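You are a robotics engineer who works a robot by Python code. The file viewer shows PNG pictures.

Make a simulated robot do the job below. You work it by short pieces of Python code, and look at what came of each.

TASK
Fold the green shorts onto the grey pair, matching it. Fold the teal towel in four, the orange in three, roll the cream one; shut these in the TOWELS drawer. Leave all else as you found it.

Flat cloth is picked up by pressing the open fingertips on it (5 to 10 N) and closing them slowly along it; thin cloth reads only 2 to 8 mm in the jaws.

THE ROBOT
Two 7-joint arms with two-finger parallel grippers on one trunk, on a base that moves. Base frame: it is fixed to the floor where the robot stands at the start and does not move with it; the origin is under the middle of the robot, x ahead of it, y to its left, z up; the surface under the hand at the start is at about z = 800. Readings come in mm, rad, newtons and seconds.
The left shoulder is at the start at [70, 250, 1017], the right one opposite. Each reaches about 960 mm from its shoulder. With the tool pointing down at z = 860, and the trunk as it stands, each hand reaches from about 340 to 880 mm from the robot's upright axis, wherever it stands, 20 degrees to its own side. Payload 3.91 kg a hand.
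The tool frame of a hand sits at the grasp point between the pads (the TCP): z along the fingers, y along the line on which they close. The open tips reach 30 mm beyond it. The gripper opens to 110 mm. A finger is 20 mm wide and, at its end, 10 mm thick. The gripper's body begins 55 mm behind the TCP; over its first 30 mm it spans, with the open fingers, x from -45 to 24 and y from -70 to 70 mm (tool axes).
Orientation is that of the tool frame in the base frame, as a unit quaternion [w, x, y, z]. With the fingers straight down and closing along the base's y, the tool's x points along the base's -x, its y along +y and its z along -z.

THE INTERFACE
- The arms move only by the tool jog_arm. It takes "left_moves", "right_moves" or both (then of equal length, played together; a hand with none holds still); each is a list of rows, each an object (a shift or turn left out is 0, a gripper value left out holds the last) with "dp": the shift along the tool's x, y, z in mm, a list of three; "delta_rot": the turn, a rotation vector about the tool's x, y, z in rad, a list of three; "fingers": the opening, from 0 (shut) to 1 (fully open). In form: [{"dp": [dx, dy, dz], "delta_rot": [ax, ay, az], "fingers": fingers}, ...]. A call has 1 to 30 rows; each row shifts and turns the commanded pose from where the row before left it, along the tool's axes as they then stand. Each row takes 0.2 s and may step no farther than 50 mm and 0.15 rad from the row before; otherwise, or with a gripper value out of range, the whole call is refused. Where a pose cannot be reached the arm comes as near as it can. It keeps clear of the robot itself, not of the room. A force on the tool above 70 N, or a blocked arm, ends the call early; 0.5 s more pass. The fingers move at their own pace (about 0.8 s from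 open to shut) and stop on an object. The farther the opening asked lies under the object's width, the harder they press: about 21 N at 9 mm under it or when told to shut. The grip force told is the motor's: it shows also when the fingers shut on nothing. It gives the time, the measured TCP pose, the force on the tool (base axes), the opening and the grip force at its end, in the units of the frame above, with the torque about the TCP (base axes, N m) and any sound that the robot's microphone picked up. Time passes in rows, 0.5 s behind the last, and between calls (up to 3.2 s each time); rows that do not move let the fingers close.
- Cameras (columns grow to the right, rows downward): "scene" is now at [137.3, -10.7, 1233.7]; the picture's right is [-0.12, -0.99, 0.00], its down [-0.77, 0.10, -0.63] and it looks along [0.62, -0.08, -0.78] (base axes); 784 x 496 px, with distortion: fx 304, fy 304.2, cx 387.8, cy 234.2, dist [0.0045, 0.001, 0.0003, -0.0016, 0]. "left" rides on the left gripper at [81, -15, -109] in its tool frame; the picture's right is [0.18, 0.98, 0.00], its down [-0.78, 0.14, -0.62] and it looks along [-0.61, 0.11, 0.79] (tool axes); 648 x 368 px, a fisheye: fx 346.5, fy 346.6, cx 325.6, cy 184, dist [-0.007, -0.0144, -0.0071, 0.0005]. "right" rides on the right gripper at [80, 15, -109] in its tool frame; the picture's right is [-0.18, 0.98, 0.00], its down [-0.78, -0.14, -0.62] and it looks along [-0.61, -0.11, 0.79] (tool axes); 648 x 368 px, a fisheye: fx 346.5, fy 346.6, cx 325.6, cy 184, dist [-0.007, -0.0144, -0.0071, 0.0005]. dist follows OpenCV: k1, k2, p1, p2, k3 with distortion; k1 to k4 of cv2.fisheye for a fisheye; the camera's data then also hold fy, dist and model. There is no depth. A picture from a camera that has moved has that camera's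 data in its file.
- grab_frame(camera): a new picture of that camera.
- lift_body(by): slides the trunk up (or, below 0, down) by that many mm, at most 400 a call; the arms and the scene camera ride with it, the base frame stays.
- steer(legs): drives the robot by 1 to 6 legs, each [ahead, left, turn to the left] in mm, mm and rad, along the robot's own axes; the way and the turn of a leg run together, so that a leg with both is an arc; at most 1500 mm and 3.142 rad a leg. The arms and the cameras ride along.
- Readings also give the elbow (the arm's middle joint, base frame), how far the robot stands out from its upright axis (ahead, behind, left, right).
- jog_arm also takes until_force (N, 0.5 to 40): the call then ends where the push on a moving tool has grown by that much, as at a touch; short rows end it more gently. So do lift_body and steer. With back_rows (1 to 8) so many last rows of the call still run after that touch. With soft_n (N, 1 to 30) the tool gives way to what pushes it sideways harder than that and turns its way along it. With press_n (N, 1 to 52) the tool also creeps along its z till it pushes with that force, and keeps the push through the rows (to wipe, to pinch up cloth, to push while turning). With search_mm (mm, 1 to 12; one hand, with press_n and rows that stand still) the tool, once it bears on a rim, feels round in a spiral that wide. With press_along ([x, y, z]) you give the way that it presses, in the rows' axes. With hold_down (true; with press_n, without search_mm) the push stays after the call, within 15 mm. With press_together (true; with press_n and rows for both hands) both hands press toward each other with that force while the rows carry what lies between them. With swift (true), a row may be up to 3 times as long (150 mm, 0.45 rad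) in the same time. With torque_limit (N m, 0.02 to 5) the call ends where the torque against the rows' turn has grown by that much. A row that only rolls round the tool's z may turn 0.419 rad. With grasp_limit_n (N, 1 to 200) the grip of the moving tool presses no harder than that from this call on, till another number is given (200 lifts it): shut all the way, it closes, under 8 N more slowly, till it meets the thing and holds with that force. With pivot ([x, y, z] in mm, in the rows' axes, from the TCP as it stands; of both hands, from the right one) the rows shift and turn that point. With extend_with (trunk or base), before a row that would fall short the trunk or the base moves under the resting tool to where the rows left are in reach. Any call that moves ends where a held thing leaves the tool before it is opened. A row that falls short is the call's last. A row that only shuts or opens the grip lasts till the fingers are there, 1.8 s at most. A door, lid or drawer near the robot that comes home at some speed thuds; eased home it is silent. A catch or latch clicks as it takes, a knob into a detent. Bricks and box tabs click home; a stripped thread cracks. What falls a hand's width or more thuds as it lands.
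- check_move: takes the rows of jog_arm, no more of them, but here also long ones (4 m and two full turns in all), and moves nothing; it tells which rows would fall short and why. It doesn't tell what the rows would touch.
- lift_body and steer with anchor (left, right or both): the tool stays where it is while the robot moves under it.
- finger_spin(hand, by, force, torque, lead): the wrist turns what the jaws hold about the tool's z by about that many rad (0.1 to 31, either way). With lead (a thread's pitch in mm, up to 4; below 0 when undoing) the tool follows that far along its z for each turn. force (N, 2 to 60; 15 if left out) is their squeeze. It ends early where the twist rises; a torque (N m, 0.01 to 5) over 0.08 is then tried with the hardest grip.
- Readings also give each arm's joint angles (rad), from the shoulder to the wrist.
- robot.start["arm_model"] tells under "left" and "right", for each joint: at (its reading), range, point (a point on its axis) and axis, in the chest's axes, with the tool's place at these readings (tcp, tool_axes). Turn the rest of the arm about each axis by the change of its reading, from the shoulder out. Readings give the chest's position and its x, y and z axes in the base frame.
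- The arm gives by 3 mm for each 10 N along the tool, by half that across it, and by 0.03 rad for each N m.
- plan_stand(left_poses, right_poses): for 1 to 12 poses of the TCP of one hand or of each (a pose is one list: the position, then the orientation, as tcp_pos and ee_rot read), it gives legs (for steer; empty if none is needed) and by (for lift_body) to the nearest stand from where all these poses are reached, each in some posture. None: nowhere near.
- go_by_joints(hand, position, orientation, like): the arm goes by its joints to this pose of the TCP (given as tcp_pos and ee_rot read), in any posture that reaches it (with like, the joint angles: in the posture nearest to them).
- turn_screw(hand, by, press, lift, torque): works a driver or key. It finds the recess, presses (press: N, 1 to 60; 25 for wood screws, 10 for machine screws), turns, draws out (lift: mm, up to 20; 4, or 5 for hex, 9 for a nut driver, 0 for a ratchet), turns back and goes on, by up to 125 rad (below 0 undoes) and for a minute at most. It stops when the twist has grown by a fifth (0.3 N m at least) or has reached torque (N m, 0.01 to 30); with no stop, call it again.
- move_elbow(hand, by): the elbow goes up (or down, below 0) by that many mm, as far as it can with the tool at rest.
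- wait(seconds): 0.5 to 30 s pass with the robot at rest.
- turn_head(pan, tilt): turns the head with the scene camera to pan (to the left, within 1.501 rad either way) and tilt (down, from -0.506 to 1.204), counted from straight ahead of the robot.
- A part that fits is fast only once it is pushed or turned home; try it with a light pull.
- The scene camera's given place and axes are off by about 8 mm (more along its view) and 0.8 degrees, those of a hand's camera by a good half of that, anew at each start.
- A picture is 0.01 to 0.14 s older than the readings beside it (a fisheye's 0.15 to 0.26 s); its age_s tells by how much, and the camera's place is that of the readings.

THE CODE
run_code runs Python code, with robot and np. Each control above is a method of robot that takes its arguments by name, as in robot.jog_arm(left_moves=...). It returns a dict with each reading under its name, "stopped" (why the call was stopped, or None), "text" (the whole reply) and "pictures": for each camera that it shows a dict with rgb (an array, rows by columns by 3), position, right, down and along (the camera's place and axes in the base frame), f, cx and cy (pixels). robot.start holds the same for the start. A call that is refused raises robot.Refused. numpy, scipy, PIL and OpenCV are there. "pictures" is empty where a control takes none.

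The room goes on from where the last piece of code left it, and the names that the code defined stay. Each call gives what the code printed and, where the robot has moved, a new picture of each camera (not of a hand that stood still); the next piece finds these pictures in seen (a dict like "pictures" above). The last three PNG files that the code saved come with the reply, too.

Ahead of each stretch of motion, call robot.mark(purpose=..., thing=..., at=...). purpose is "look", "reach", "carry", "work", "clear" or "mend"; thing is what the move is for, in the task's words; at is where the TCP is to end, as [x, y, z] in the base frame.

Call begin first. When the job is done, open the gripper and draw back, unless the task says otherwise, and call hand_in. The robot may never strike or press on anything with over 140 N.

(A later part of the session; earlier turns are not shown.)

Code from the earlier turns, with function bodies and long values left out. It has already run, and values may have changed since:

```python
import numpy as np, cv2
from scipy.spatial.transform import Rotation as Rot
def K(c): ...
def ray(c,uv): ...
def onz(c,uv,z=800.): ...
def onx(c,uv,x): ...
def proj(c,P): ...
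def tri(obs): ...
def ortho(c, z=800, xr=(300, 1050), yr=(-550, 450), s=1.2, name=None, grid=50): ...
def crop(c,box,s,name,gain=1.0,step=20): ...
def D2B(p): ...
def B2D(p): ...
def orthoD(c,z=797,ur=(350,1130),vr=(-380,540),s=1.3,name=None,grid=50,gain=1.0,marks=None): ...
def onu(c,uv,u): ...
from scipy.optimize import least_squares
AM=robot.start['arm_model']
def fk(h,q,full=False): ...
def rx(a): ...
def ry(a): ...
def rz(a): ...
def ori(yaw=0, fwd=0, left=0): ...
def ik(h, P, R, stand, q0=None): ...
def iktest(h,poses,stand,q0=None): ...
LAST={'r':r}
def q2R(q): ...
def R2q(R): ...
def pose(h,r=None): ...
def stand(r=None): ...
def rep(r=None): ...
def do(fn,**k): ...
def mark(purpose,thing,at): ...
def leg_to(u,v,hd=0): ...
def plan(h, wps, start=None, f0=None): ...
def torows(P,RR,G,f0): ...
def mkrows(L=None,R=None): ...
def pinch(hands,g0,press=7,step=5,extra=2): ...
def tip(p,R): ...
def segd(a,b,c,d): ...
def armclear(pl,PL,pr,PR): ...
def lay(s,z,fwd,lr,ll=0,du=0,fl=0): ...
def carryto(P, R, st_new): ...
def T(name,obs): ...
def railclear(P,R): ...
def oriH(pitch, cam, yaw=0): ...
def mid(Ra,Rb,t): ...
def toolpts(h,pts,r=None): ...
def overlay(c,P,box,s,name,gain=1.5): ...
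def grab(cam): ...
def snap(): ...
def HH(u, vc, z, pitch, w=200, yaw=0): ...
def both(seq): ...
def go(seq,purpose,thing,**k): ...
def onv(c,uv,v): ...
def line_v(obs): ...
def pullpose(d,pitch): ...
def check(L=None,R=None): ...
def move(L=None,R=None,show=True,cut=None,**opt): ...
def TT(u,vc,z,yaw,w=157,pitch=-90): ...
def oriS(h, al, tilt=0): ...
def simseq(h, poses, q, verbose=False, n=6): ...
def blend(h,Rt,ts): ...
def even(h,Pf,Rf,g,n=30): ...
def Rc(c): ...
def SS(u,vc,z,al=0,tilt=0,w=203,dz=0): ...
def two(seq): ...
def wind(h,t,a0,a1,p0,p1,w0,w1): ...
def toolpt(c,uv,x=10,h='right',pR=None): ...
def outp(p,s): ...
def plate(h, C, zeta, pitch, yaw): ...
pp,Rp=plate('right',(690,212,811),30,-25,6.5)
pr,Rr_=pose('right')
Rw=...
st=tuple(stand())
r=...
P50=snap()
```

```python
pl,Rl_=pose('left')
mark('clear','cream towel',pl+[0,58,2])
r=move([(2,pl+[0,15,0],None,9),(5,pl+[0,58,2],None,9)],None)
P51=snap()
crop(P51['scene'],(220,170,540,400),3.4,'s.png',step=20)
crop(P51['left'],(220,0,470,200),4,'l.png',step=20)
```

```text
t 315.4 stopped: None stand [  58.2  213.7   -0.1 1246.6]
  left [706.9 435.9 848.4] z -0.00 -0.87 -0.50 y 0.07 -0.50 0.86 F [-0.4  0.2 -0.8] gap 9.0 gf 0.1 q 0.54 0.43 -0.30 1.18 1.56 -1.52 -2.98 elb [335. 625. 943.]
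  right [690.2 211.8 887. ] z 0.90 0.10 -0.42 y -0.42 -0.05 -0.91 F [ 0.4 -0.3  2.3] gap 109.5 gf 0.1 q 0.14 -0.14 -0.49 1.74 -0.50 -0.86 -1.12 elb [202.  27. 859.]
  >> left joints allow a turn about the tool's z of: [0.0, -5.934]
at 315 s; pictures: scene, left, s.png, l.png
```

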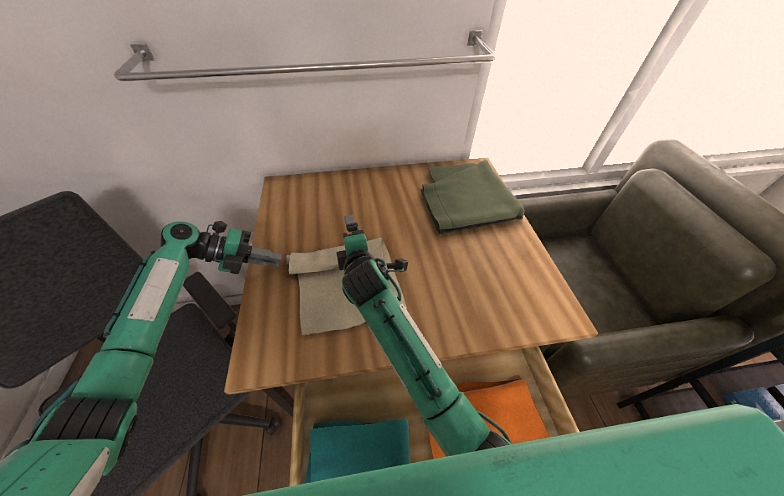

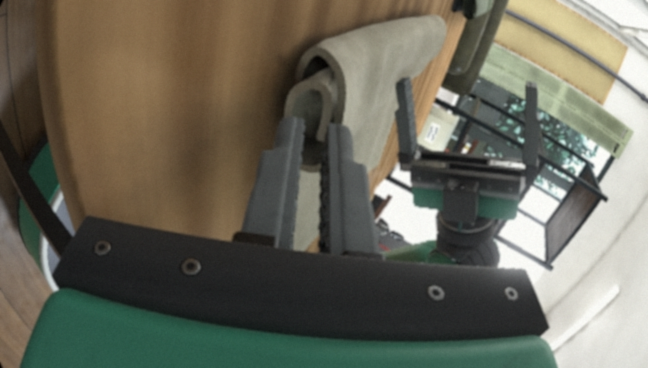

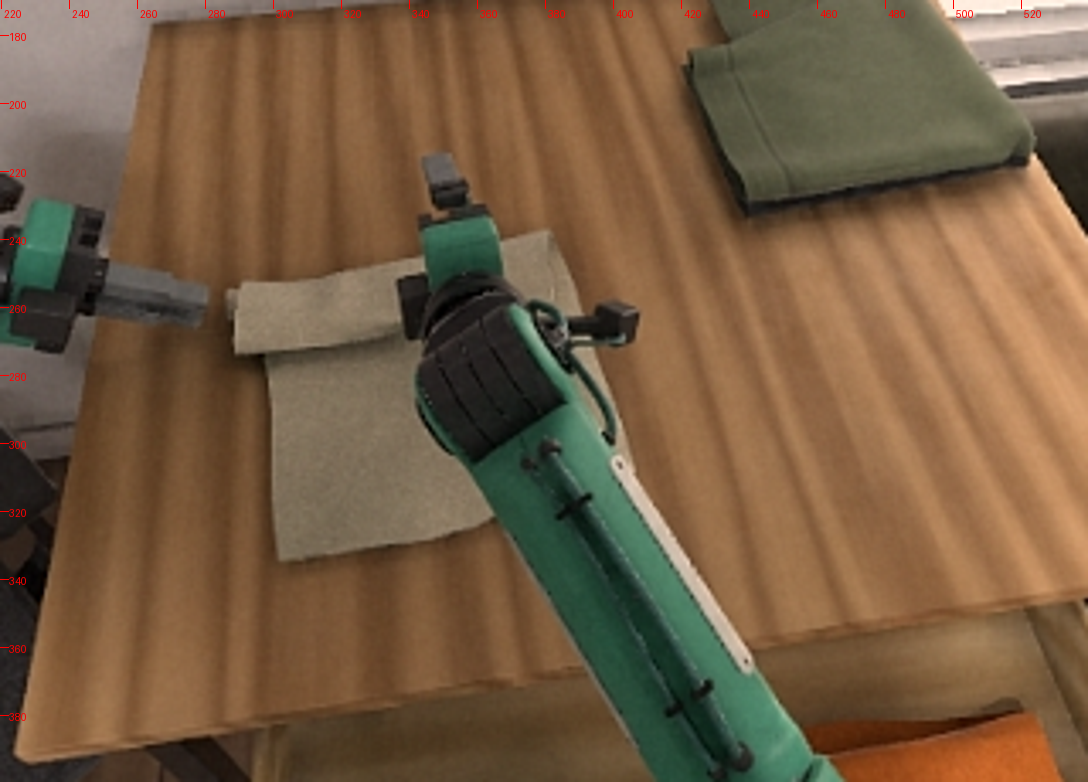

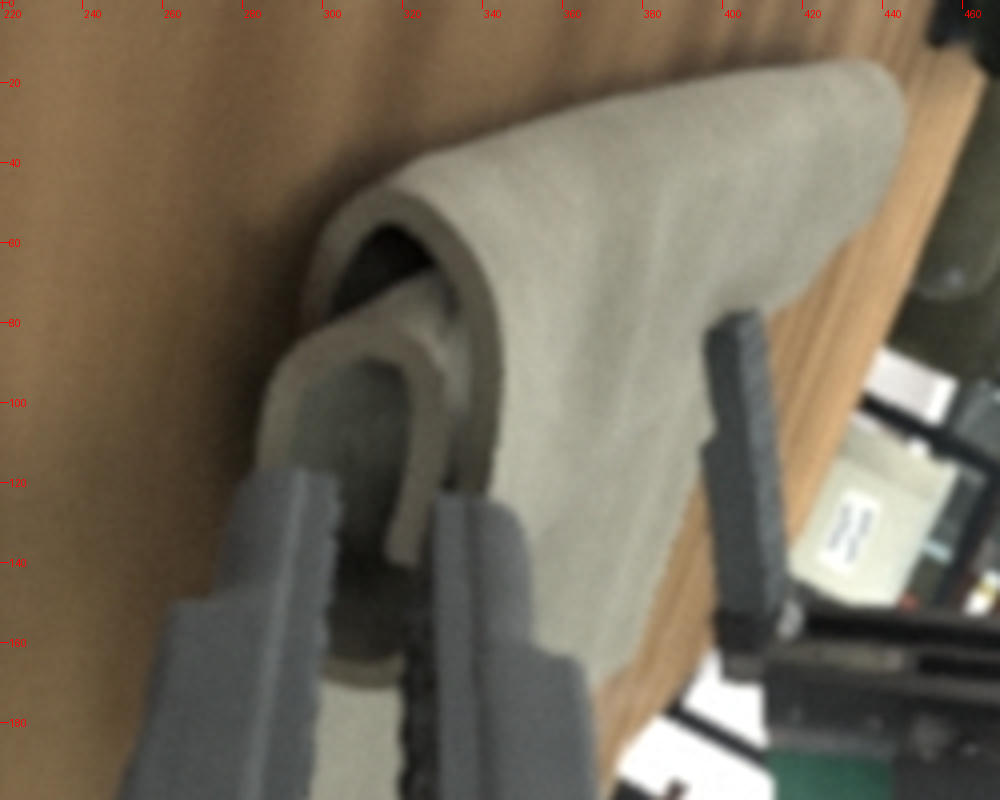

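```python
cS=P51['scene']
orthoD(cS,818,(420,800),(60,460),2.4,'o.png',grid=20)
T('far left top',[(cS,(290,252.5)),(P51['left'],(333,58))])
T('near left',[(cS,(288.5,273)),(P51['left'],(310,171))])
for v_ in (370,380,390): print(v_,onv(P51['left'],[(316,47),(345,95),(312,171),(296,80),(312,81),(319,140)],v_).round()[:,[0,2]].tolist())
```

```text
far left top [735.8 383.1 817.8] [2.7 2.7]
near left [665.  381.4 822.2] [2.2 2.2]
370 [[736.0, 802.0], [717.0, 827.0], [660.0, 820.0], [713.0, 794.0], [716.0, 805.0], [683.0, 819.0]]
380 [[739.0, 807.0], [721.0, 830.0], [667.0, 824.0], [717.0, 800.0], [721.0, 810.0], [689.0, 823.0]]
390 [[742.0, 813.0], [725.0, 834.0], [675.0, 828.0], [722.0, 806.0], [725.0, 815.0], [695.0, 827.0]]
at 315 s; pictures: o.png
```

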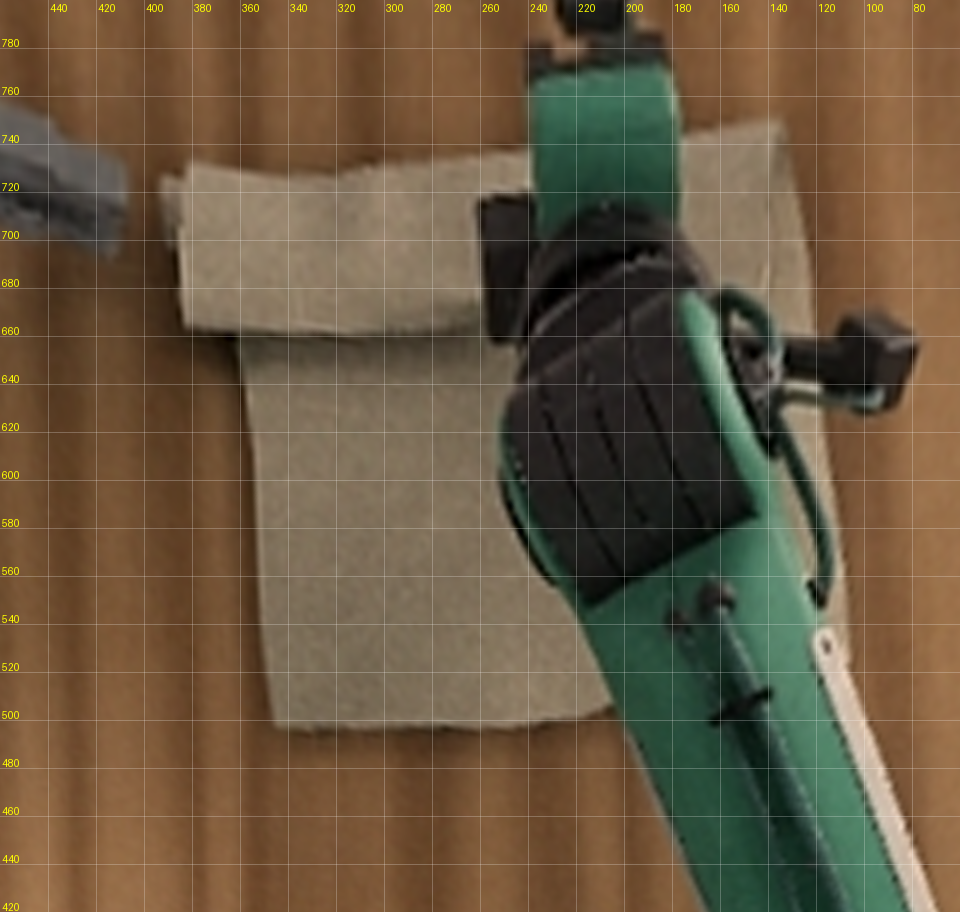

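```python
def PL(u,vc,z,zeta,pitch=-8,yaw=7,w=140):
    return [plate(h,np.array([u,vc,z],float)+rz(yaw)@[0,s*w/2,0],zeta,pitch,yaw) for h,s in (('left',1),('right',-1))]
def stroke(u,vc,z0,z1,yaw=7,z_a=-40,z_b=30,pitch=-8,w=140,n=(3,2,2,2)):
    d=rz(yaw)@[-1,0,0];out=[]
    zs=[z_a,z_a+.45*(z_b-z_a),z_a+.62*(z_b-z_a),z_a+.8*(z_b-z_a),z_b]
    for k,zz in zip(n,zs[1:]):
        t=(zz-z_a)/(z_b-z_a);c_=np.array([u,vc,0])+d*(zz-z_a)
        out.append((k,PL(c_[0],c_[1],z0+(z1-z0)*t,zz,pitch,yaw,w),110))
    return out
s0=PL(718,256,821,-40);hov=PL(718,256,848,-40)
pl,Rl_=pose('left');pr,Rr_=pose('right')
Lw=[(3,(712,432,892),mid(Rl_,s0[0][1],.18),30),(7,(745,360,925),mid(Rl_,s0[0][1],.82),100),(3,hov[0][0],s0[0][1],110),(3,s0[0][0],s0[0][1],110)]
Rw=[(3,pr+[2,-3,25],mid(Rr_,s0[1][1],.2),110),(7,(745,192,918),mid(Rr_,s0[1][1],.9),110),(3,hov[1][0],s0[1][1],110),(3,s0[1][0],s0[1][1],110)]
L2,R2=two(stroke(718,256,821,823))
c=check(Lw+L2,Rw+R2);print([x[0].round() for x in s0],L2[-1][1].round(),R2[-1][1].round())
```

```text
Traceback (most recent call last):
  File "code108", line 15, in <module>
    c=check(Lw+L2,Rw+R2);print([x[0].round() for x in s0],L2[-1][1].round(),R2[-1][1].round())
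  File "code57", line 7, in check
    for h,tr in trs.items(): torows(*tr,FING[h])
                             ~~~~~~^^^^^^^^^^^^^
  File "code8", line 52, in torows
    assert np.linalg.norm(dr)<0.1495,('turn',k,np.linalg.norm(dr))
           ^^^^^^^^^^^^^^^^^^^^^^^^^
AssertionError: ('turn', 4, np.float64(0.15608288952013316))
at 315 s; pictures: none, as the robot has not moved
```

```python
Lw[1]=(8,)+Lw[1][1:];Rw[1]=(8,)+Rw[1][1:]
c=check(Lw+L2,Rw+R2);print([x[0].round() for x in s0],L2[-1][1].round(),R2[-1][1].round())
if 'every row' in c['text']:
    mark('reach','cream towel',s0[1][0]);move(Lw,Rw)
    P52=snap()
    crop(P52['scene'],(220,170,540,400),3.4,'s.png',step=20)
```

```text
check(26 rows): left hand would fall short: row 13 (row 13: the arm would meet the robot's body; short by 13.0 mm and 0.105 rad; another posture of the arm reaches the last pose; with extend_with the robot looks for a place from which the rows are in reach)
[array([759., 332., 885.]), array([776., 193., 885.])] [620. 314. 893.] [637. 175. 893.]
at 315 s; pictures: scene
```

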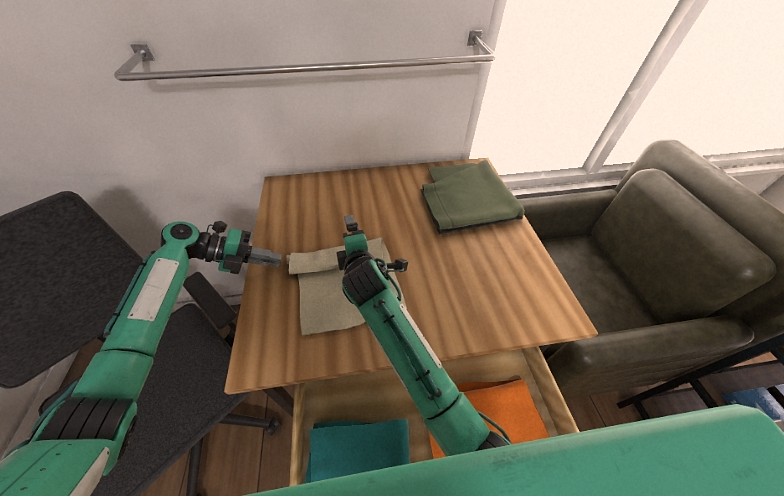

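```python
def PL(u,vc,z,zeta,pitch=-8,yaw=7,w=140,toe=0):
    out=[]
    for h,s in (('left',1),('right',-1)):
        ww=w/2-(zeta+5)*np.sin(np.radians(toe))
        out.append(plate(h,np.array([u,vc,z],float)+rz(yaw)@[0,s*ww,0],zeta,pitch,yaw-s*toe))
    return out
def stroke(u,vc,z0,z1,yaw=7,z_a=-40,z_b=30,pitch=-8,w=140,toe=0,n=(3,2,2,2)):
    d=rz(yaw)@[-1,0,0];out=[]
    zs=[z_a,z_a+.45*(z_b-z_a),z_a+.62*(z_b-z_a),z_a+.8*(z_b-z_a),z_b]
    for k,zz in zip(n,zs[1:]):
        t=(zz-z_a)/(z_b-z_a);c_=np.array([u,vc,0])+d*(zz-z_a)
        out.append((k,PL(c_[0],c_[1],z0+(z1-z0)*t,zz,pitch,yaw,w,toe),110))
    return out
def approach(w,toe):
    s0=PL(718,256,821,-40,w=w,toe=toe);hov=PL(718,256,848,-40,w=w,toe=toe)
    Lw=[(3,(712,432,892),mid(Rl_,s0[0][1],.18),30),(8,(745,365,925),mid(Rl_,s0[0][1],.82),100),(3,hov[0][0],s0[0][1],110),(3,s0[0][0],s0[0][1],110)]
    Rw=[(3,pr+[2,-3,25],mid(Rr_,s0[1][1],.2),110),(8,(745,188,918),mid(Rr_,s0[1][1],.9),110),(3,hov[1][0],s0[1][1],110),(3,s0[1][0],s0[1][1],110)]
    return Lw,Rw
for w_,toe in ((140,6),(140,10),(160,0),(150,8)):
    Lw,Rw=approach(w_,toe);L2,R2=two(stroke(718,256,821,823,w=w_,toe=toe));print(w_,toe);c=check(Lw+L2,Rw+R2)
```

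```text
140 6
check(26 rows): left hand would fall short: row 13 (row 13: the arm would meet the robot's body; short by 8.0 mm and 0.052 rad; another posture of the arm reaches the last pose; with extend_with the robot looks for a place from which the rows are in reach)
140 10
check(26 rows): left hand would fall short: row 14 (row 14: the arm would meet the robot's body; short by 10.0 mm and 0.07 rad; another posture of the arm reaches the last pose; with extend_with the robot looks for a place from which the rows are in reach)
160 0
check(26 rows): left hand would fall short: row 13 (row 13: the arm would meet the robot's body; short by 11.0 mm and 0.105 rad; another posture of the arm reaches the last pose; with extend_with the robot looks for a place from which the rows are in reach)
150 8
check(26 rows): left hand would fall short: row 13 (row 13: the arm would meet the robot's body; short by 5.0 mm and 0.035 rad; another posture of the arm reaches the last pose; with extend_with the robot looks for a place from which the rows are in reach)
at 315 s; pictures: scene
```

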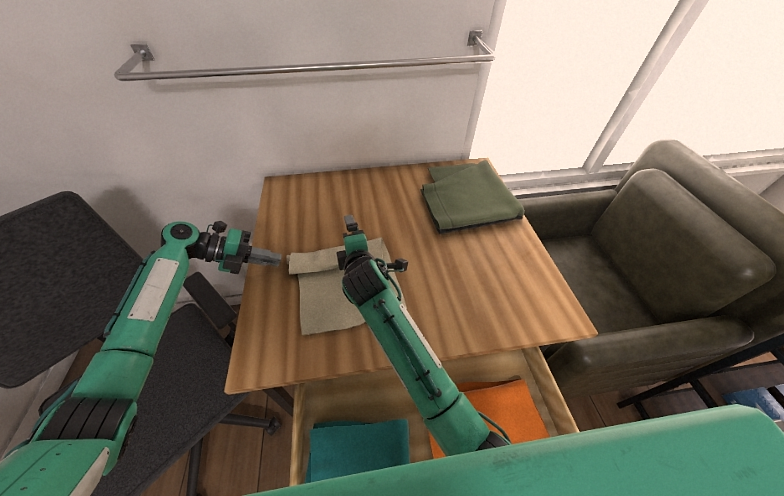

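```python
NS=np.array([-95,240,0.]);st=stand();SH=np.array([st[0]-NS[0],st[1]-NS[1],0.]);print(SH)
def sh(W): return [(w[0],np.array(w[1])+SH,w[2],w[3]) for w in W]
for w_,toe in ((140,0),(140,8)):
    hov=PL(718,256,852,-40,w=w_,toe=toe);s0=PL(718,256,821,-40,w=w_,toe=toe)
    Lw=[(3,(715,432,892),mid(Rl_,s0[0][1],.18),30),(8,(840,345,922),mid(Rl_,s0[0][1],.82),100),(4,hov[0][0]+SH,s0[0][1],110)]
    Rw=[(3,pr+[2,-3,28],mid(Rr_,s0[1][1],.2),110),(8,(850,175,920),mid(Rr_,s0[1][1],.9),110),(4,hov[1][0]+SH,s0[1][1],110)]
    L2,R2=two([(3,s0,110)]+stroke(718,256,821,823,w=w_,toe=toe)+[(8,PL(480,228,830,30,w=w_,toe=toe),110)])
    print(w_,toe);c=check(Lw+sh(L2),Rw+sh(R2))
```

```text
[153.2 -26.3   0. ]
140 0
check(35 rows): left hand would fall short: row 10 (row 10: the arm would meet the robot's body; short by 7.0 mm and 0.035 rad; the last pose is in reach with the trunk moved by 50.0 mm; with extend_with the robot looks for a place from which the rows are in reach)
140 8
check(35 rows): left hand would fall short: row 12 (row 12: the arm would meet the robot's body; short by 20.0 mm and 0.07 rad; the last pose is in reach with the trunk moved by 50.0 mm; with extend_with the robot looks for a place from which the rows are in reach)
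at 315 s; pictures: scene
```

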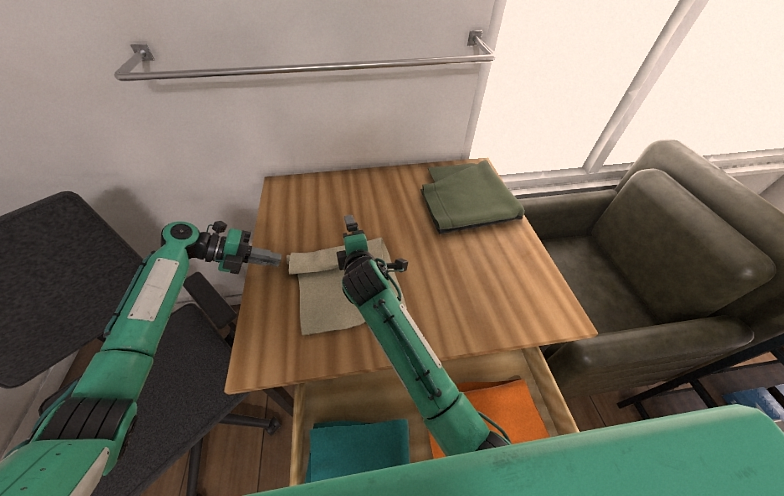

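```python
Lw,Rw=approach(140,0)
print('left alone');c=check(Lw,None)
print('right goes far away');c=check(Lw,[(17,(690,-100,950),None,110)])
for dv in (30,60,120):
    print('left shifted',dv);c=check([(w[0],np.array(w[1])+[0,dv,0],w[2],w[3]) for w in Lw],Rw)
```

```text
left alone
check(17 rows): left hand would fall short: row 13 (row 13: the arm would meet the robot's body; short by 14.0 mm and 0.105 rad; another posture of the arm reaches the last pose; with extend_with the robot looks for a place from which the rows are in reach)
right goes far away
check(17 rows): left hand would fall short: row 13 (row 13: the arm would meet the robot's body; short by 14.0 mm and 0.105 rad; another posture of the arm reaches the last pose; with extend_with the robot looks for a place from which the rows are in reach)
left shifted 30
check(17 rows): left hand would fall short: row 13 (row 13: the arm would meet the robot's body; short by 12.0 mm and 0.087 rad; another posture of the arm reaches the last pose; with extend_with the robot looks for a place from which the rows are in reach)
left shifted 60
check(17 rows): left hand would fall short: row 13 (row 13: the arm would meet the robot's body; short by 6.0 mm and 0.052 rad; another posture of the arm reaches the last pose; with extend_with the robot looks for a place from which the rows are in reach)
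left shifted 120
Traceback (most recent call last):
  File "code112", line 5, in <module>
    print('left shifted',dv);c=check([(w[0],np.array(w[1])+[0,dv,0],w[2],w[3]) for w in Lw],Rw)
                               ~~~~~^^^^^^^^^^^^^^^^^^^^^^^^^^^^^^^^^^^^^^^^^^^^^^^^^^^^^^^^^^^
  File "code57", line 7, in check
    for h,tr in trs.items(): torows(*tr,FING[h])
                             ~~~~~~^^^^^^^^^^^^^
  File "code8", line 51, in torows
    assert np.linalg.norm(dp)<49.9,('step',k,np.linalg.norm(dp))
           ^^^^^^^^^^^^^^^^^^^^^^^
AssertionError: ('step', 1, np.float64(52.971236222116616))
at 315 s; pictures: scene
```

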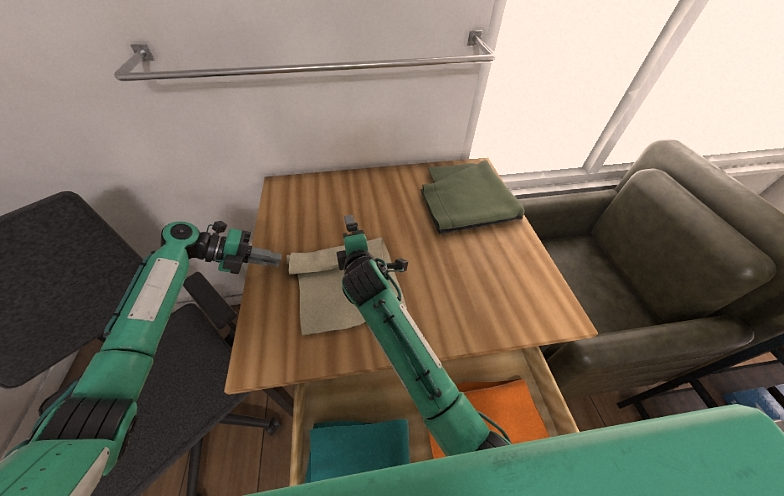

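```python
Lw,Rw=approach(140,4)
La,Ra=Lw[:2],Rw[:2]
c=check(La,Ra)
if 'every row' in c['text']:
    mark('reach','cream towel',Rw[-1][1]);move(La,Ra)
    r=do('move_elbow',hand='left',by=130);rep(r)
    r=do('move_elbow',hand='right',by=130);rep(r)
    L2,R2=two(stroke(718,256,821,823,w=140,toe=4)+[(8,PL(480,228,830,30,w=140,toe=4),110)])
    c=check(Lw[2:]+L2,Rw[2:]+R2)
```

```text
check(11 rows): every row is in reach
t 318.6 stopped: None stand [  58.2  213.7   -0.1 1246.3]
  left [744.5 363.7 925.6] z 0.95 -0.22 -0.21 y 0.19 -0.08 0.98 F [-0.5  0.1 -0.3] gap 99.7 gf 0.0 q 0.14 -0.14 -0.02 1.78 0.26 -0.60 -2.00 elb [207. 405. 858.]
  right [745.  188.1 917.7] z 0.97 0.18 -0.17 y -0.17 -0.03 -0.99 F [ 0.1 -0.1  0.5] gap 110.0 gf 0.0 q 0.22 -0.07 -0.44 1.64 -0.50 -0.54 -1.04 elb [235.  -4. 862.]
  >> left joints allow a turn about the tool's z of: [3.84, 0.0]
  >> right joints allow a turn about the tool's z of: [0.175, -3.84]
t 320.9 stopped: None stand [  58.2  213.7   -0.1 1246.6]
  left [744.8 364.9 925.3] z 0.96 -0.21 -0.20 y 0.19 -0.08 0.98 F [-0.5 -0.1  0. ] gap 99.7 gf 0.0 q 0.62 0.66 -1.06 1.78 -0.44 -0.73 -0.25 elb [328. 692. 986.]
  right [744.8 188.9 917.7] z 0.97 0.18 -0.17 y -0.17 -0.03 -0.99 F [ 0.1 -0.2  0.6] gap 110.0 gf 0.1 q 0.22 -0.06 -0.44 1.64 -0.50 -0.54 -1.04 elb [234.  -4. 862.]
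t 322.8 stopped: None stand [  58.2  213.7   -0.1 1245.8]
  left [745.1 364.2 925.4] z 0.95 -0.22 -0.21 y 0.19 -0.08 0.98 F [-0.3  0.1 -0.3] gap 99.7 gf 0.0 q 0.62 0.66 -1.06 1.78 -0.43 -0.73 -0.25 elb [328. 692. 985.]
  right [744.7 187.9 917. ] z 0.97 0.18 -0.17 y -0.17 -0.02 -0.99 F [ 0.2 -0.5  0.6] gap 110.0 gf 0.1 q 0.82 0.41 -1.38 1.64 -0.55 -0.99 0.00 elb [ 404. -182.  995.]
check(23 rows): every row is in reach
at 323 s; pictures: scene, right, left
```

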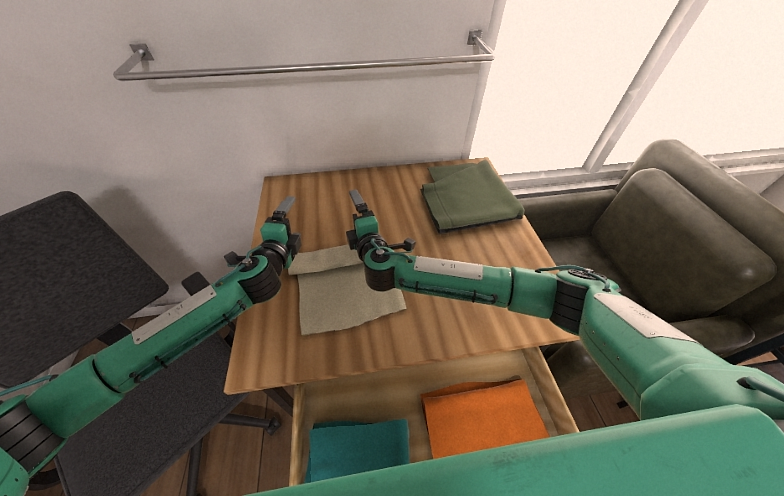

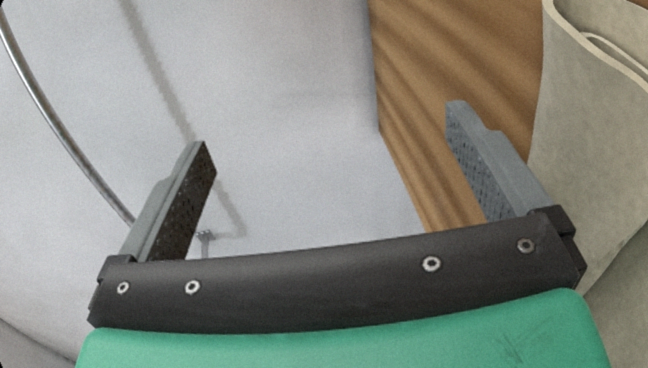

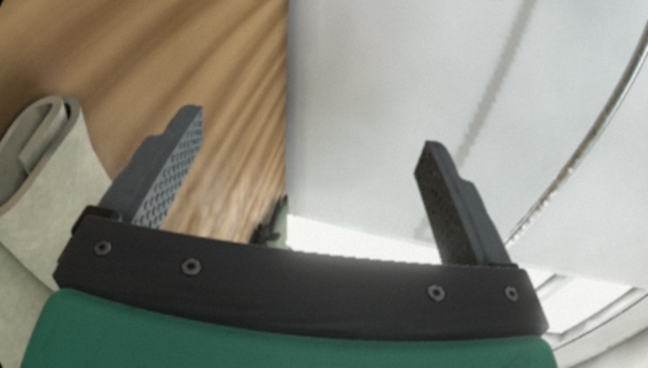

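```python
L2,R2=two(stroke(718,256,821,823,w=140,toe=4))
Lb=[(3,)+Lw[2][1:]]+[(3,)+Lw[3][1:]];Rb=[(3,)+Rw[2][1:]]+[(3,)+Rw[3][1:]]
c=check(Lb+L2,Rb+R2)
if 'every row' in c['text']:
    mark('work','roll the cream towel',R2[-1][1]);move(Lb+L2,Rb+R2)
P53=snap()
crop(P53['scene'],(220,170,540,400),3.4,'s.png',step=20)
```

```text
check(15 rows): every row is in reach
t 326.4 stopped: None stand [  58.2  213.7   -0.1 1245.9]
  left [620.  313.7 892.3] z 0.99 0.04 -0.14 y 0.14 0.01 0.99 F [-0.1  0.1 -0.1] gap 109.8 gf 0.0 q 0.34 0.49 -1.09 1.94 -0.87 -1.18 -0.14 elb [260. 635. 909.]
  right [636.8 176.  893.4] z 0.97 0.19 -0.14 y -0.14 -0.03 -0.99 F [0.4 0.1 0.6] gap 110.0 gf 0.0 q 0.66 0.51 -1.43 1.87 -0.73 -1.13 0.01 elb [ 351. -215.  964.]
  >> left joints allow a turn about the tool's z of: [3.84, -3.491]
  >> right joints allow a turn about the tool's z of: [4.014, -3.84]
at 326 s; pictures: scene, right, left, s.png
```

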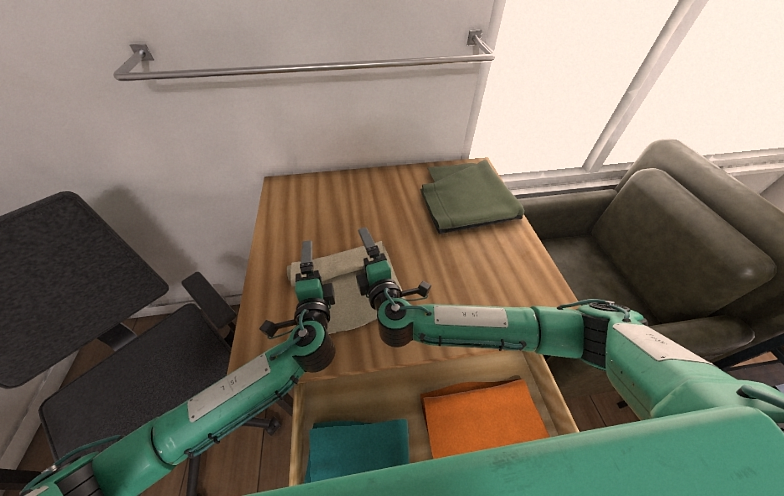

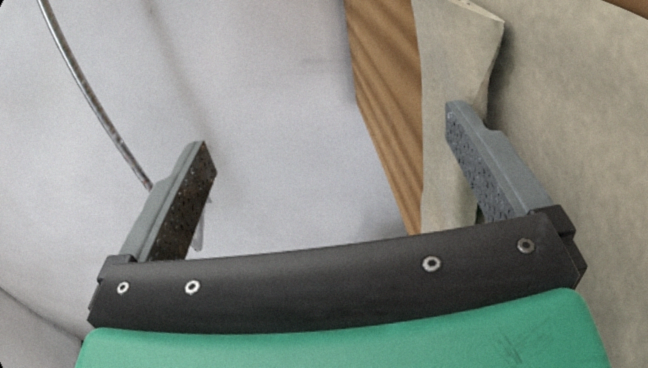

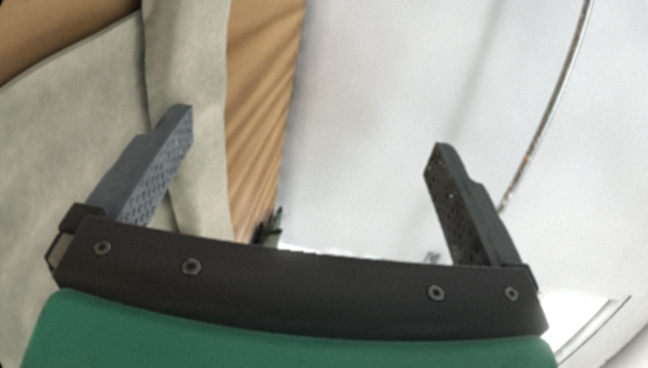

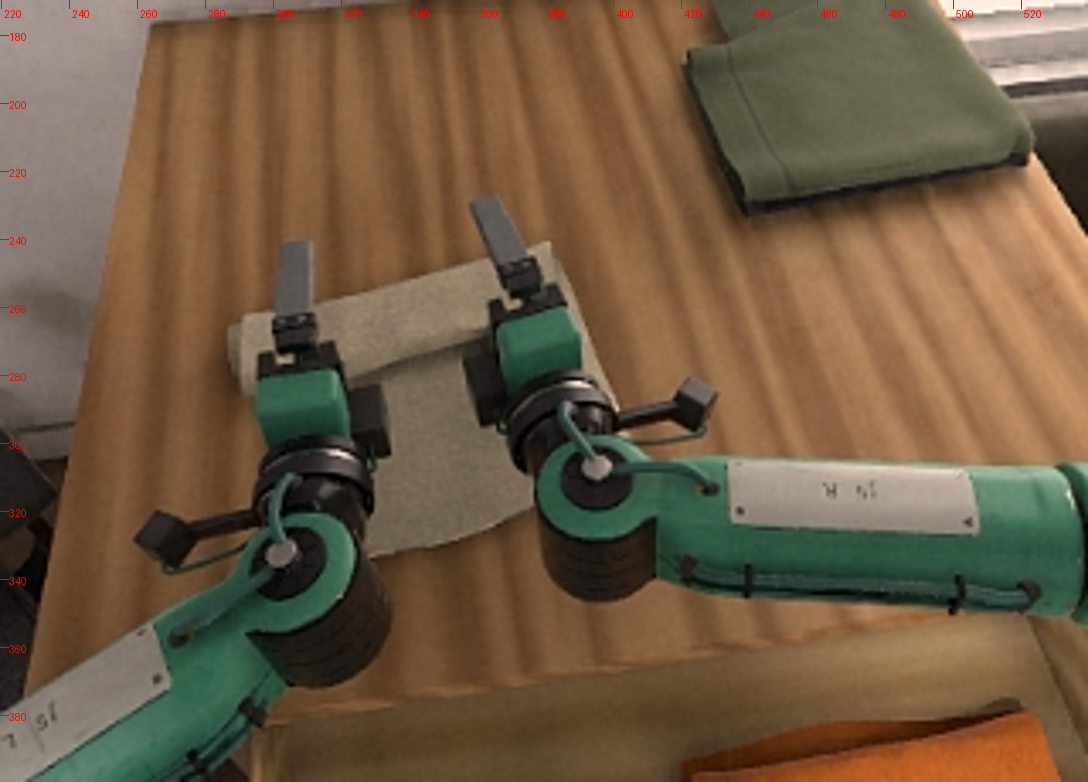

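```python
cS=P53['scene']
orthoD(cS,818,(420,800),(60,460),2.4,'o.png',grid=20)
crop(P53['right'],(380,0,600,260),3.6,'r.png',step=20,gain=1.1)
crop(P53['left'],(40,0,280,260),3.6,'l.png',step=20)
for h in ('left','right'):
    p,R=pose(h);up=R[:,1]*np.sign(R[2,1]);print(h,(p+30*R[:,2]-66*up).round(1))
```

```text
left [640.6 314.5 822.8]
right [656.8 179.5 823.8]
at 326 s; pictures: o.png, r.png, l.png
```

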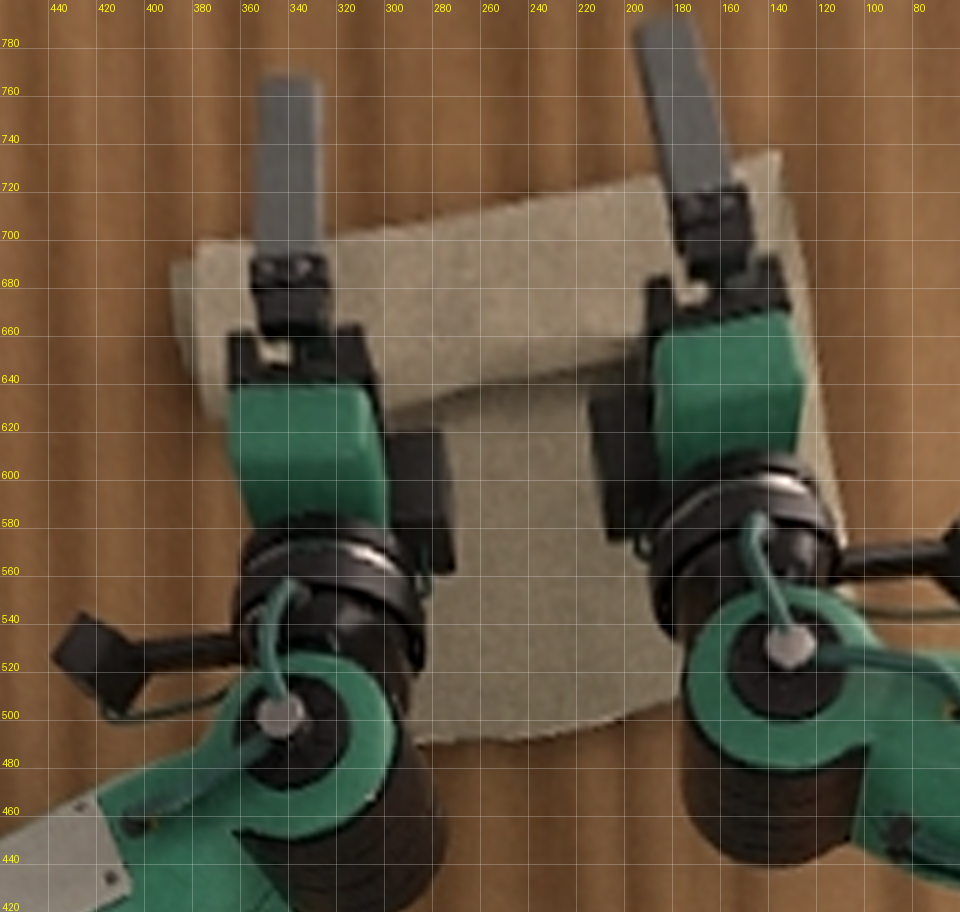

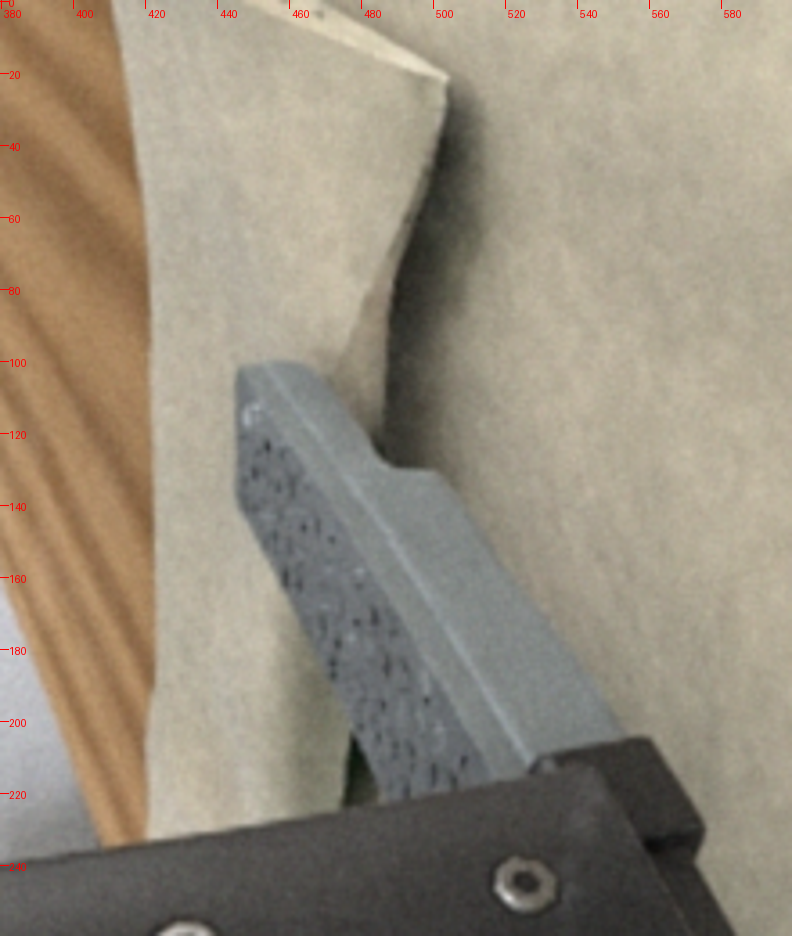

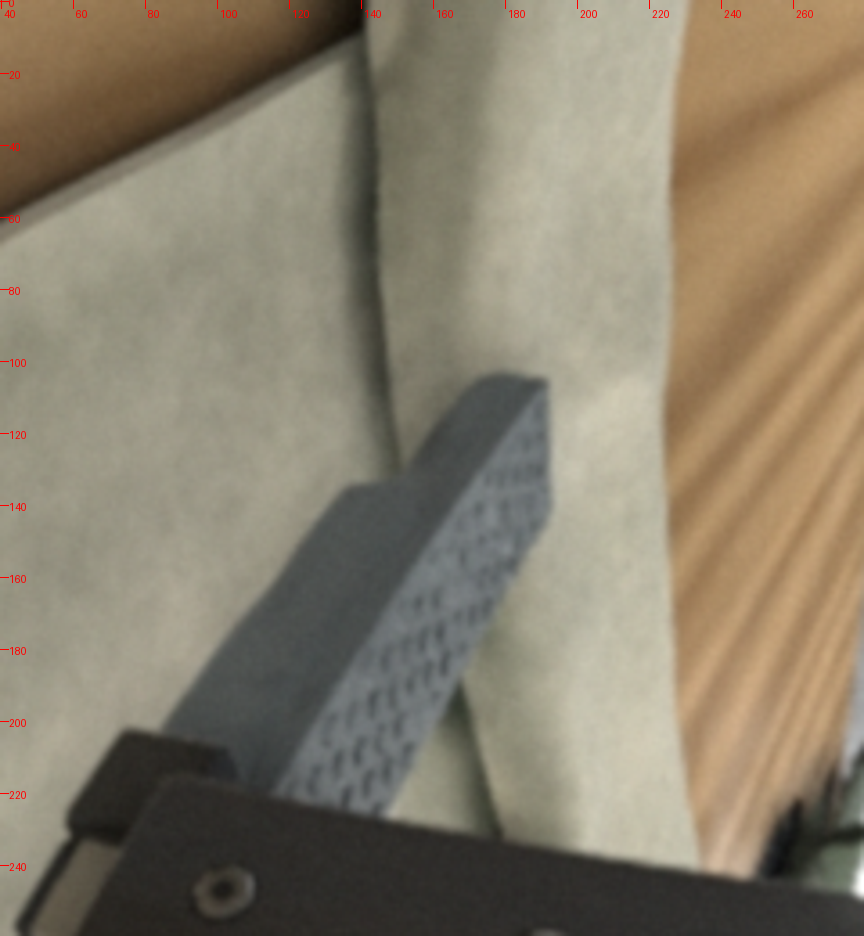

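```python
def ik_el(h,P,R,st,q0,ez):
    Rs=rz(st[2]);Pc=Rs.T@(np.array(P,float)-[st[0],st[1],st[3]])-[5,3,0];Rc_=Rs.T@R
    rg=np.array(AM[h]['range']).copy();rg[6]=[-6,6]
    def f(q):
        p,r,pts=fk(h,q,True);return np.r_[p-Pc,200*Rot.from_matrix(r@Rc_.T).as_rotvec(),0.05*(pts[3][2]+st[3]-ez)]
    s=least_squares(f,np.clip(q0,rg[:,0]+.04,rg[:,1]-.04),bounds=(rg[:,0]+.03,rg[:,1]-.03),max_nfev=200)
    pts=fk(h,s.x,True)[2];return s.x,np.linalg.norm(f(s.x)[:6]),(pts[3]+[5,3,0])@Rs.T+[st[0],st[1],st[3]]
for zc in (1246,1320):
 for u_ in (700,780):
  for tl in (30,40):
   for ez in (900,1000,1100,1200):
    q,e,el=ik_el('right',(u_,140,835),oriS('right',-90,tl),(58,214,0,zc),np.array([.7,.5,-.7,1.2,1.8,-1.3,3.2]),ez)
    print(zc,u_,tl,'err %.1f'%e,'q',' '.join('%.2f'%x for x in q),el.round())
```

```text
1246 700 30 err 0.0 q 0.47 -0.01 -0.01 1.22 1.05 -1.62 3.26 [331. -30. 901.]
1246 700 30 err 0.0 q 0.78 0.51 -1.04 1.22 1.96 -0.99 3.31 [ 388. -212. 1000.]
1246 700 30 err 0.0 q 1.14 0.57 -1.71 1.22 2.62 -0.73 3.01 [ 444. -231. 1100.]
1246 700 30 err 0.3 q 1.23 0.55 -1.89 1.23 2.83 -0.69 2.89 [ 458. -226. 1126.]
1246 700 40 err 0.0 q 0.48 -0.02 -0.04 1.28 0.88 -1.66 3.33 [334. -23. 903.]
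1246 700 40 err 0.0 q 0.78 0.49 -1.01 1.28 1.70 -1.05 3.51 [ 392. -207. 1000.]
1246 700 40 err 0.0 q 1.13 0.57 -1.63 1.28 2.23 -0.74 3.34 [ 444. -232. 1100.]
1246 700 40 err 0.1 q 1.40 0.50 -2.11 1.28 2.83 -0.59 3.00 [ 482. -209. 1177.]
1246 780 30 err 0.2 q 0.73 -0.01 -0.01 0.81 1.05 -1.54 3.12 [411. -29. 962.]
1246 780 30 err 0.0 q 0.84 0.27 -0.79 0.80 1.79 -1.22 3.17 [ 430. -125. 1000.]
1246 780 30 err 0.0 q 1.18 0.37 -1.75 0.80 2.76 -0.95 2.91 [ 479. -159. 1100.]
1246 780 30 err 0.3 q 1.21 0.37 -1.81 0.81 2.83 -0.94 2.88 [ 483. -157. 1108.]
1246 780 40 err 0.2 q 0.72 -0.03 -0.03 0.89 0.87 -1.57 3.20 [410. -21. 961.]
1246 780 40 err 0.0 q 0.85 0.26 -0.76 0.88 1.55 -1.25 3.32 [ 431. -123. 1000.]
1246 780 40 err 0.0 q 1.17 0.39 -1.63 0.88 2.38 -0.92 3.16 [ 477. -164. 1100.]
1246 780 40 err 0.2 q 1.33 0.35 -2.02 0.88 2.83 -0.83 2.98 [ 498. -152. 1149.]
1320 700 30 err 0.2 q 0.48 -0.01 -0.01 1.02 1.05 -1.52 3.09 [332. -30. 976.]
1320 700 30 err 0.0 q 0.56 0.26 -0.55 1.02 1.55 -1.24 3.17 [ 350. -125. 1000.]
1320 700 30 err 0.0 q 0.91 0.47 -1.45 1.02 2.41 -0.85 2.97 [ 420. -197. 1100.]
1320 700 30 err 0.2 q 1.08 0.46 -1.82 1.02 2.83 -0.76 2.77 [ 451. -194. 1146.]
1320 700 40 err 0.2 q 0.47 -0.02 -0.04 1.10 0.87 -1.54 3.18 [330. -23. 975.]
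1320 700 40 err 0.0 q 0.56 0.25 -0.56 1.10 1.34 -1.26 3.32 [ 351. -123. 1000.]
1320 700 40 err 0.0 q 0.90 0.48 -1.38 1.10 2.05 -0.84 3.26 [ 418. -199. 1100.]
1320 700 40 err 0.0 q 1.23 0.44 -2.05 1.10 2.83 -0.63 2.89 [ 476. -185. 1191.]
1320 780 30 err 1.1 q 0.80 -0.01 -0.01 0.47 1.07 -1.41 2.89 [ 431.  -29. 1057.]
1320 780 30 err 0.4 q 0.81 -0.01 -0.01 0.46 1.07 -1.41 2.88 [ 432.  -29. 1059.]
1320 780 30 err 0.0 q 0.96 0.20 -1.26 0.45 2.31 -1.14 2.85 [ 458.  -92. 1100.]
1320 780 30 err 0.2 q 1.07 0.20 -1.75 0.45 2.83 -1.07 2.74 [ 474.  -94. 1128.]
1320 780 40 err 0.7 q 0.76 -0.03 -0.03 0.62 0.89 -1.42 3.02 [ 420.  -21. 1046.]
1320 780 40 err 0.2 q 0.76 -0.03 -0.03 0.61 0.89 -1.42 3.02 [ 421.  -20. 1047.]
1320 780 40 err 0.0 q 0.95 0.24 -1.20 0.61 2.01 -1.07 3.07 [ 454. -109. 1100.]
1320 780 40 err 0.1 q 1.17 0.24 -1.96 0.61 2.83 -0.92 2.86 [ 488. -108. 1161.]
at 326 s; pictures: none, as the robot has not moved
```

```python
for z_ in (808,814):
    print(z_,'right cam',B2D(onz(P53['right'],[(503,21),(492,60),(487,100),(478,205)],z_)).round()[:,:2].tolist())
    print(z_,'left cam',B2D(onz(P53['left'],[(141,10),(144,60),(149,120),(168,195),(178,228)],z_)).round()[:,:2].tolist())
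    print(z_,'scene',B2D(onz(P53['scene'],[(292,285),(325,279),(355,270)],z_)).round()[:,:2].tolist())
for z_ in (820,826):
    print(z_,'far sil R',B2D(onz(P53['right'],[(411,0),(421,80),(422,160),(420,230)],z_)).round()[:,:2].tolist())
    print(z_,'far sil L',B2D(onz(P53['left'],[(231,0),(226,80),(226,160),(233,235)],z_)).round()[:,:2].tolist())
```

```text
808 right cam [[660.0, 131.0], [664.0, 153.0], [663.0, 175.0], [648.0, 241.0]]
808 left cam [[632.0, 368.0], [635.0, 344.0], [638.0, 313.0], [650.0, 258.0], [658.0, 224.0]]
808 scene [[635.0, 375.0], [640.0, 293.0], [656.0, 215.0]]
814 right cam [[652.0, 127.0], [656.0, 148.0], [655.0, 168.0], [641.0, 229.0]]
814 left cam [[624.0, 369.0], [627.0, 347.0], [629.0, 318.0], [641.0, 267.0], [648.0, 235.0]]
814 scene [[631.0, 373.0], [636.0, 292.0], [652.0, 215.0]]
820 far sil R [[736.0, 148.0], [720.0, 197.0], [711.0, 261.0], [699.0, 338.0]]
820 far sil L [[706.0, 365.0], [711.0, 311.0], [720.0, 244.0], [742.0, 142.0]]
826 far sil R [[721.0, 142.0], [706.0, 187.0], [697.0, 246.0], [687.0, 317.0]]
826 far sil L [[691.0, 367.0], [695.0, 317.0], [703.0, 255.0], [724.0, 161.0]]
at 326 s; pictures: none, as the robot has not moved
```

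```python
def TP(u,vc,z,pitch=-90,yaw=0,w=140): return HH(u,vc,z,pitch,w,yaw)
nose=np.array([646,252.]);yw=9;dd=(rz(yw)@[1,0,0])[:2]
cc=nose+dd*19
pl,Rl_=pose('left');pr,Rr_=pose('right')
A=TP(*cc,830,-81,yw)
Lw=[(2,pl+[3,1,14],mid(Rl_,A[0][1],.1),104),(8,A[0][0]+[-4,0,16],mid(Rl_,A[0][1],.9),56),(2,A[0][0],A[0][1],50)]
Rw=[(2,pr+[3,0,14],mid(Rr_,A[1][1],.1),104),(8,A[1][0]+[-4,0,16],mid(Rr_,A[1][1],.9),56),(2,A[1][0],A[1][1],50)]
for h,W in (('left',Lw),('right',Rw)):
    P,RR,G=plan(h,W)
    low=[(p+30*R[:,2]-(g/2+11)*R[:,1]*np.sign(R[2,1]))[[0,2]].round() for p,R,g in zip(P,RR,G)];print(h,np.array(low).tolist())
c=check(Lw,Rw)
if 'every row' in c['text']:
    mark('mend','cream towel',A[1][0]);move(Lw,Rw)
    P54=snap()
```

```text
left [[641.0, 823.0], [638.0, 830.0], [635.0, 838.0], [631.0, 838.0], [626.0, 837.0], [623.0, 837.0], [620.0, 837.0], [618.0, 837.0], [616.0, 837.0], [616.0, 837.0], [617.0, 836.0], [618.0, 829.0], [619.0, 824.0]]
right [[657.0, 824.0], [654.0, 831.0], [652.0, 839.0], [648.0, 839.0], [644.0, 838.0], [641.0, 838.0], [639.0, 838.0], [638.0, 838.0], [637.0, 837.0], [637.0, 837.0], [638.0, 836.0], [640.0, 829.0], [641.0, 824.0]]
check(12 rows): every row is in reach
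t 329.3 stopped: None stand [  58.2  213.7   -0.1 1246.6]
  left [648.2 322.6 860. ] z 0.16 0.03 -0.99 y 0.97 0.16 0.16 F [-0.3 -0.2 -0.4] gap 50.1 gf 0.0 q 0.59 0.28 -0.72 1.69 0.47 -1.84 -0.66 elb [359. 559. 932.]
  right [671.  186.  858.9] z 0.16 0.03 -0.99 y -0.98 -0.15 -0.16 F [ 0.2 -0.5  0.9] gap 50.1 gf 0.1 q 0.95 0.30 -1.22 1.51 0.85 -1.55 -0.65 elb [ 449. -139. 1028.]
  >> left joints allow a turn about the tool's z of: [2.793, -2.094]
  >> right joints allow a turn about the tool's z of: [3.84, -2.618]
at 329 s; pictures: scene, right, left
```

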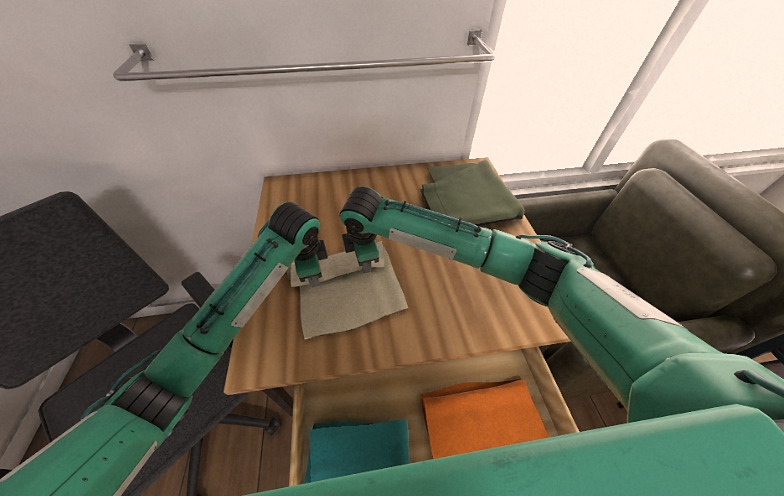

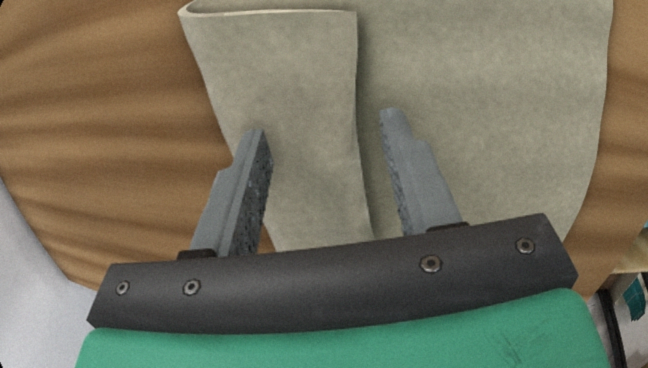

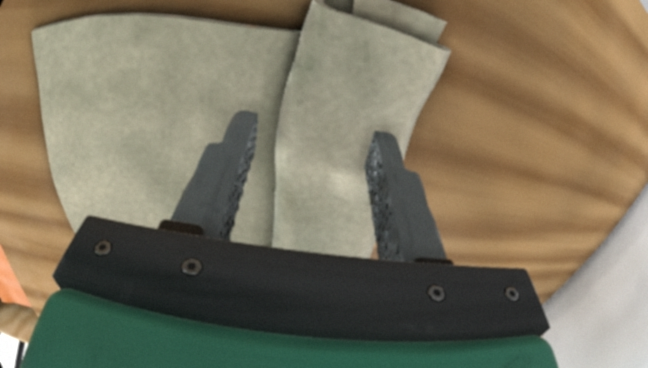

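```python
crop(P54['left'],(240,0,480,200),4.2,'l.png',step=20)
crop(P54['right'],(160,0,420,200),4.0,'r.png',step=20)
for z_ in (810,816):
    print(z_,'L nose',B2D(onz(P54['left'],[(311,0),(283,95),(274,170),(273,240)],z_)).round()[:,:2].tolist(),'far',B2D(onz(P54['left'],[(451,50),(415,130),(378,250)],z_)).round()[:,:2].tolist(),'tab',B2D(onz(P54['left'],[(352,5),(446,22)],z_)).round()[:,:2].tolist())
    print(z_,'R nose',B2D(onz(P54['right'],[(357,12),(357,90),(363,170),(370,235)],z_)).round()[:,:2].tolist(),'far',B2D(onz(P54['right'],[(179,12),(215,110),(272,245)],z_)).round()[:,:2].tolist())
orthoD(P54['scene'],812,(420,800),(60,460),2.4,'o.png',grid=20)
```

```text
810 L nose [[636.0, 381.0], [638.0, 333.0], [645.0, 287.0], [659.0, 231.0]] far [[712.0, 382.0], [715.0, 332.0], [738.0, 233.0]] tab [[654.0, 385.0], [702.0, 395.0]]
810 R nose [[664.0, 132.0], [664.0, 170.0], [659.0, 219.0], [652.0, 272.0]] far [[752.0, 127.0], [741.0, 184.0], [722.0, 293.0]]
816 L nose [[635.0, 382.0], [637.0, 335.0], [644.0, 292.0], [657.0, 237.0]] far [[708.0, 383.0], [710.0, 335.0], [733.0, 239.0]] tab [[653.0, 385.0], [698.0, 395.0]]
816 R nose [[664.0, 131.0], [663.0, 168.0], [659.0, 214.0], [652.0, 265.0]] far [[748.0, 126.0], [738.0, 181.0], [720.0, 286.0]]
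at 329 s; pictures: l.png, r.png, o.png
```

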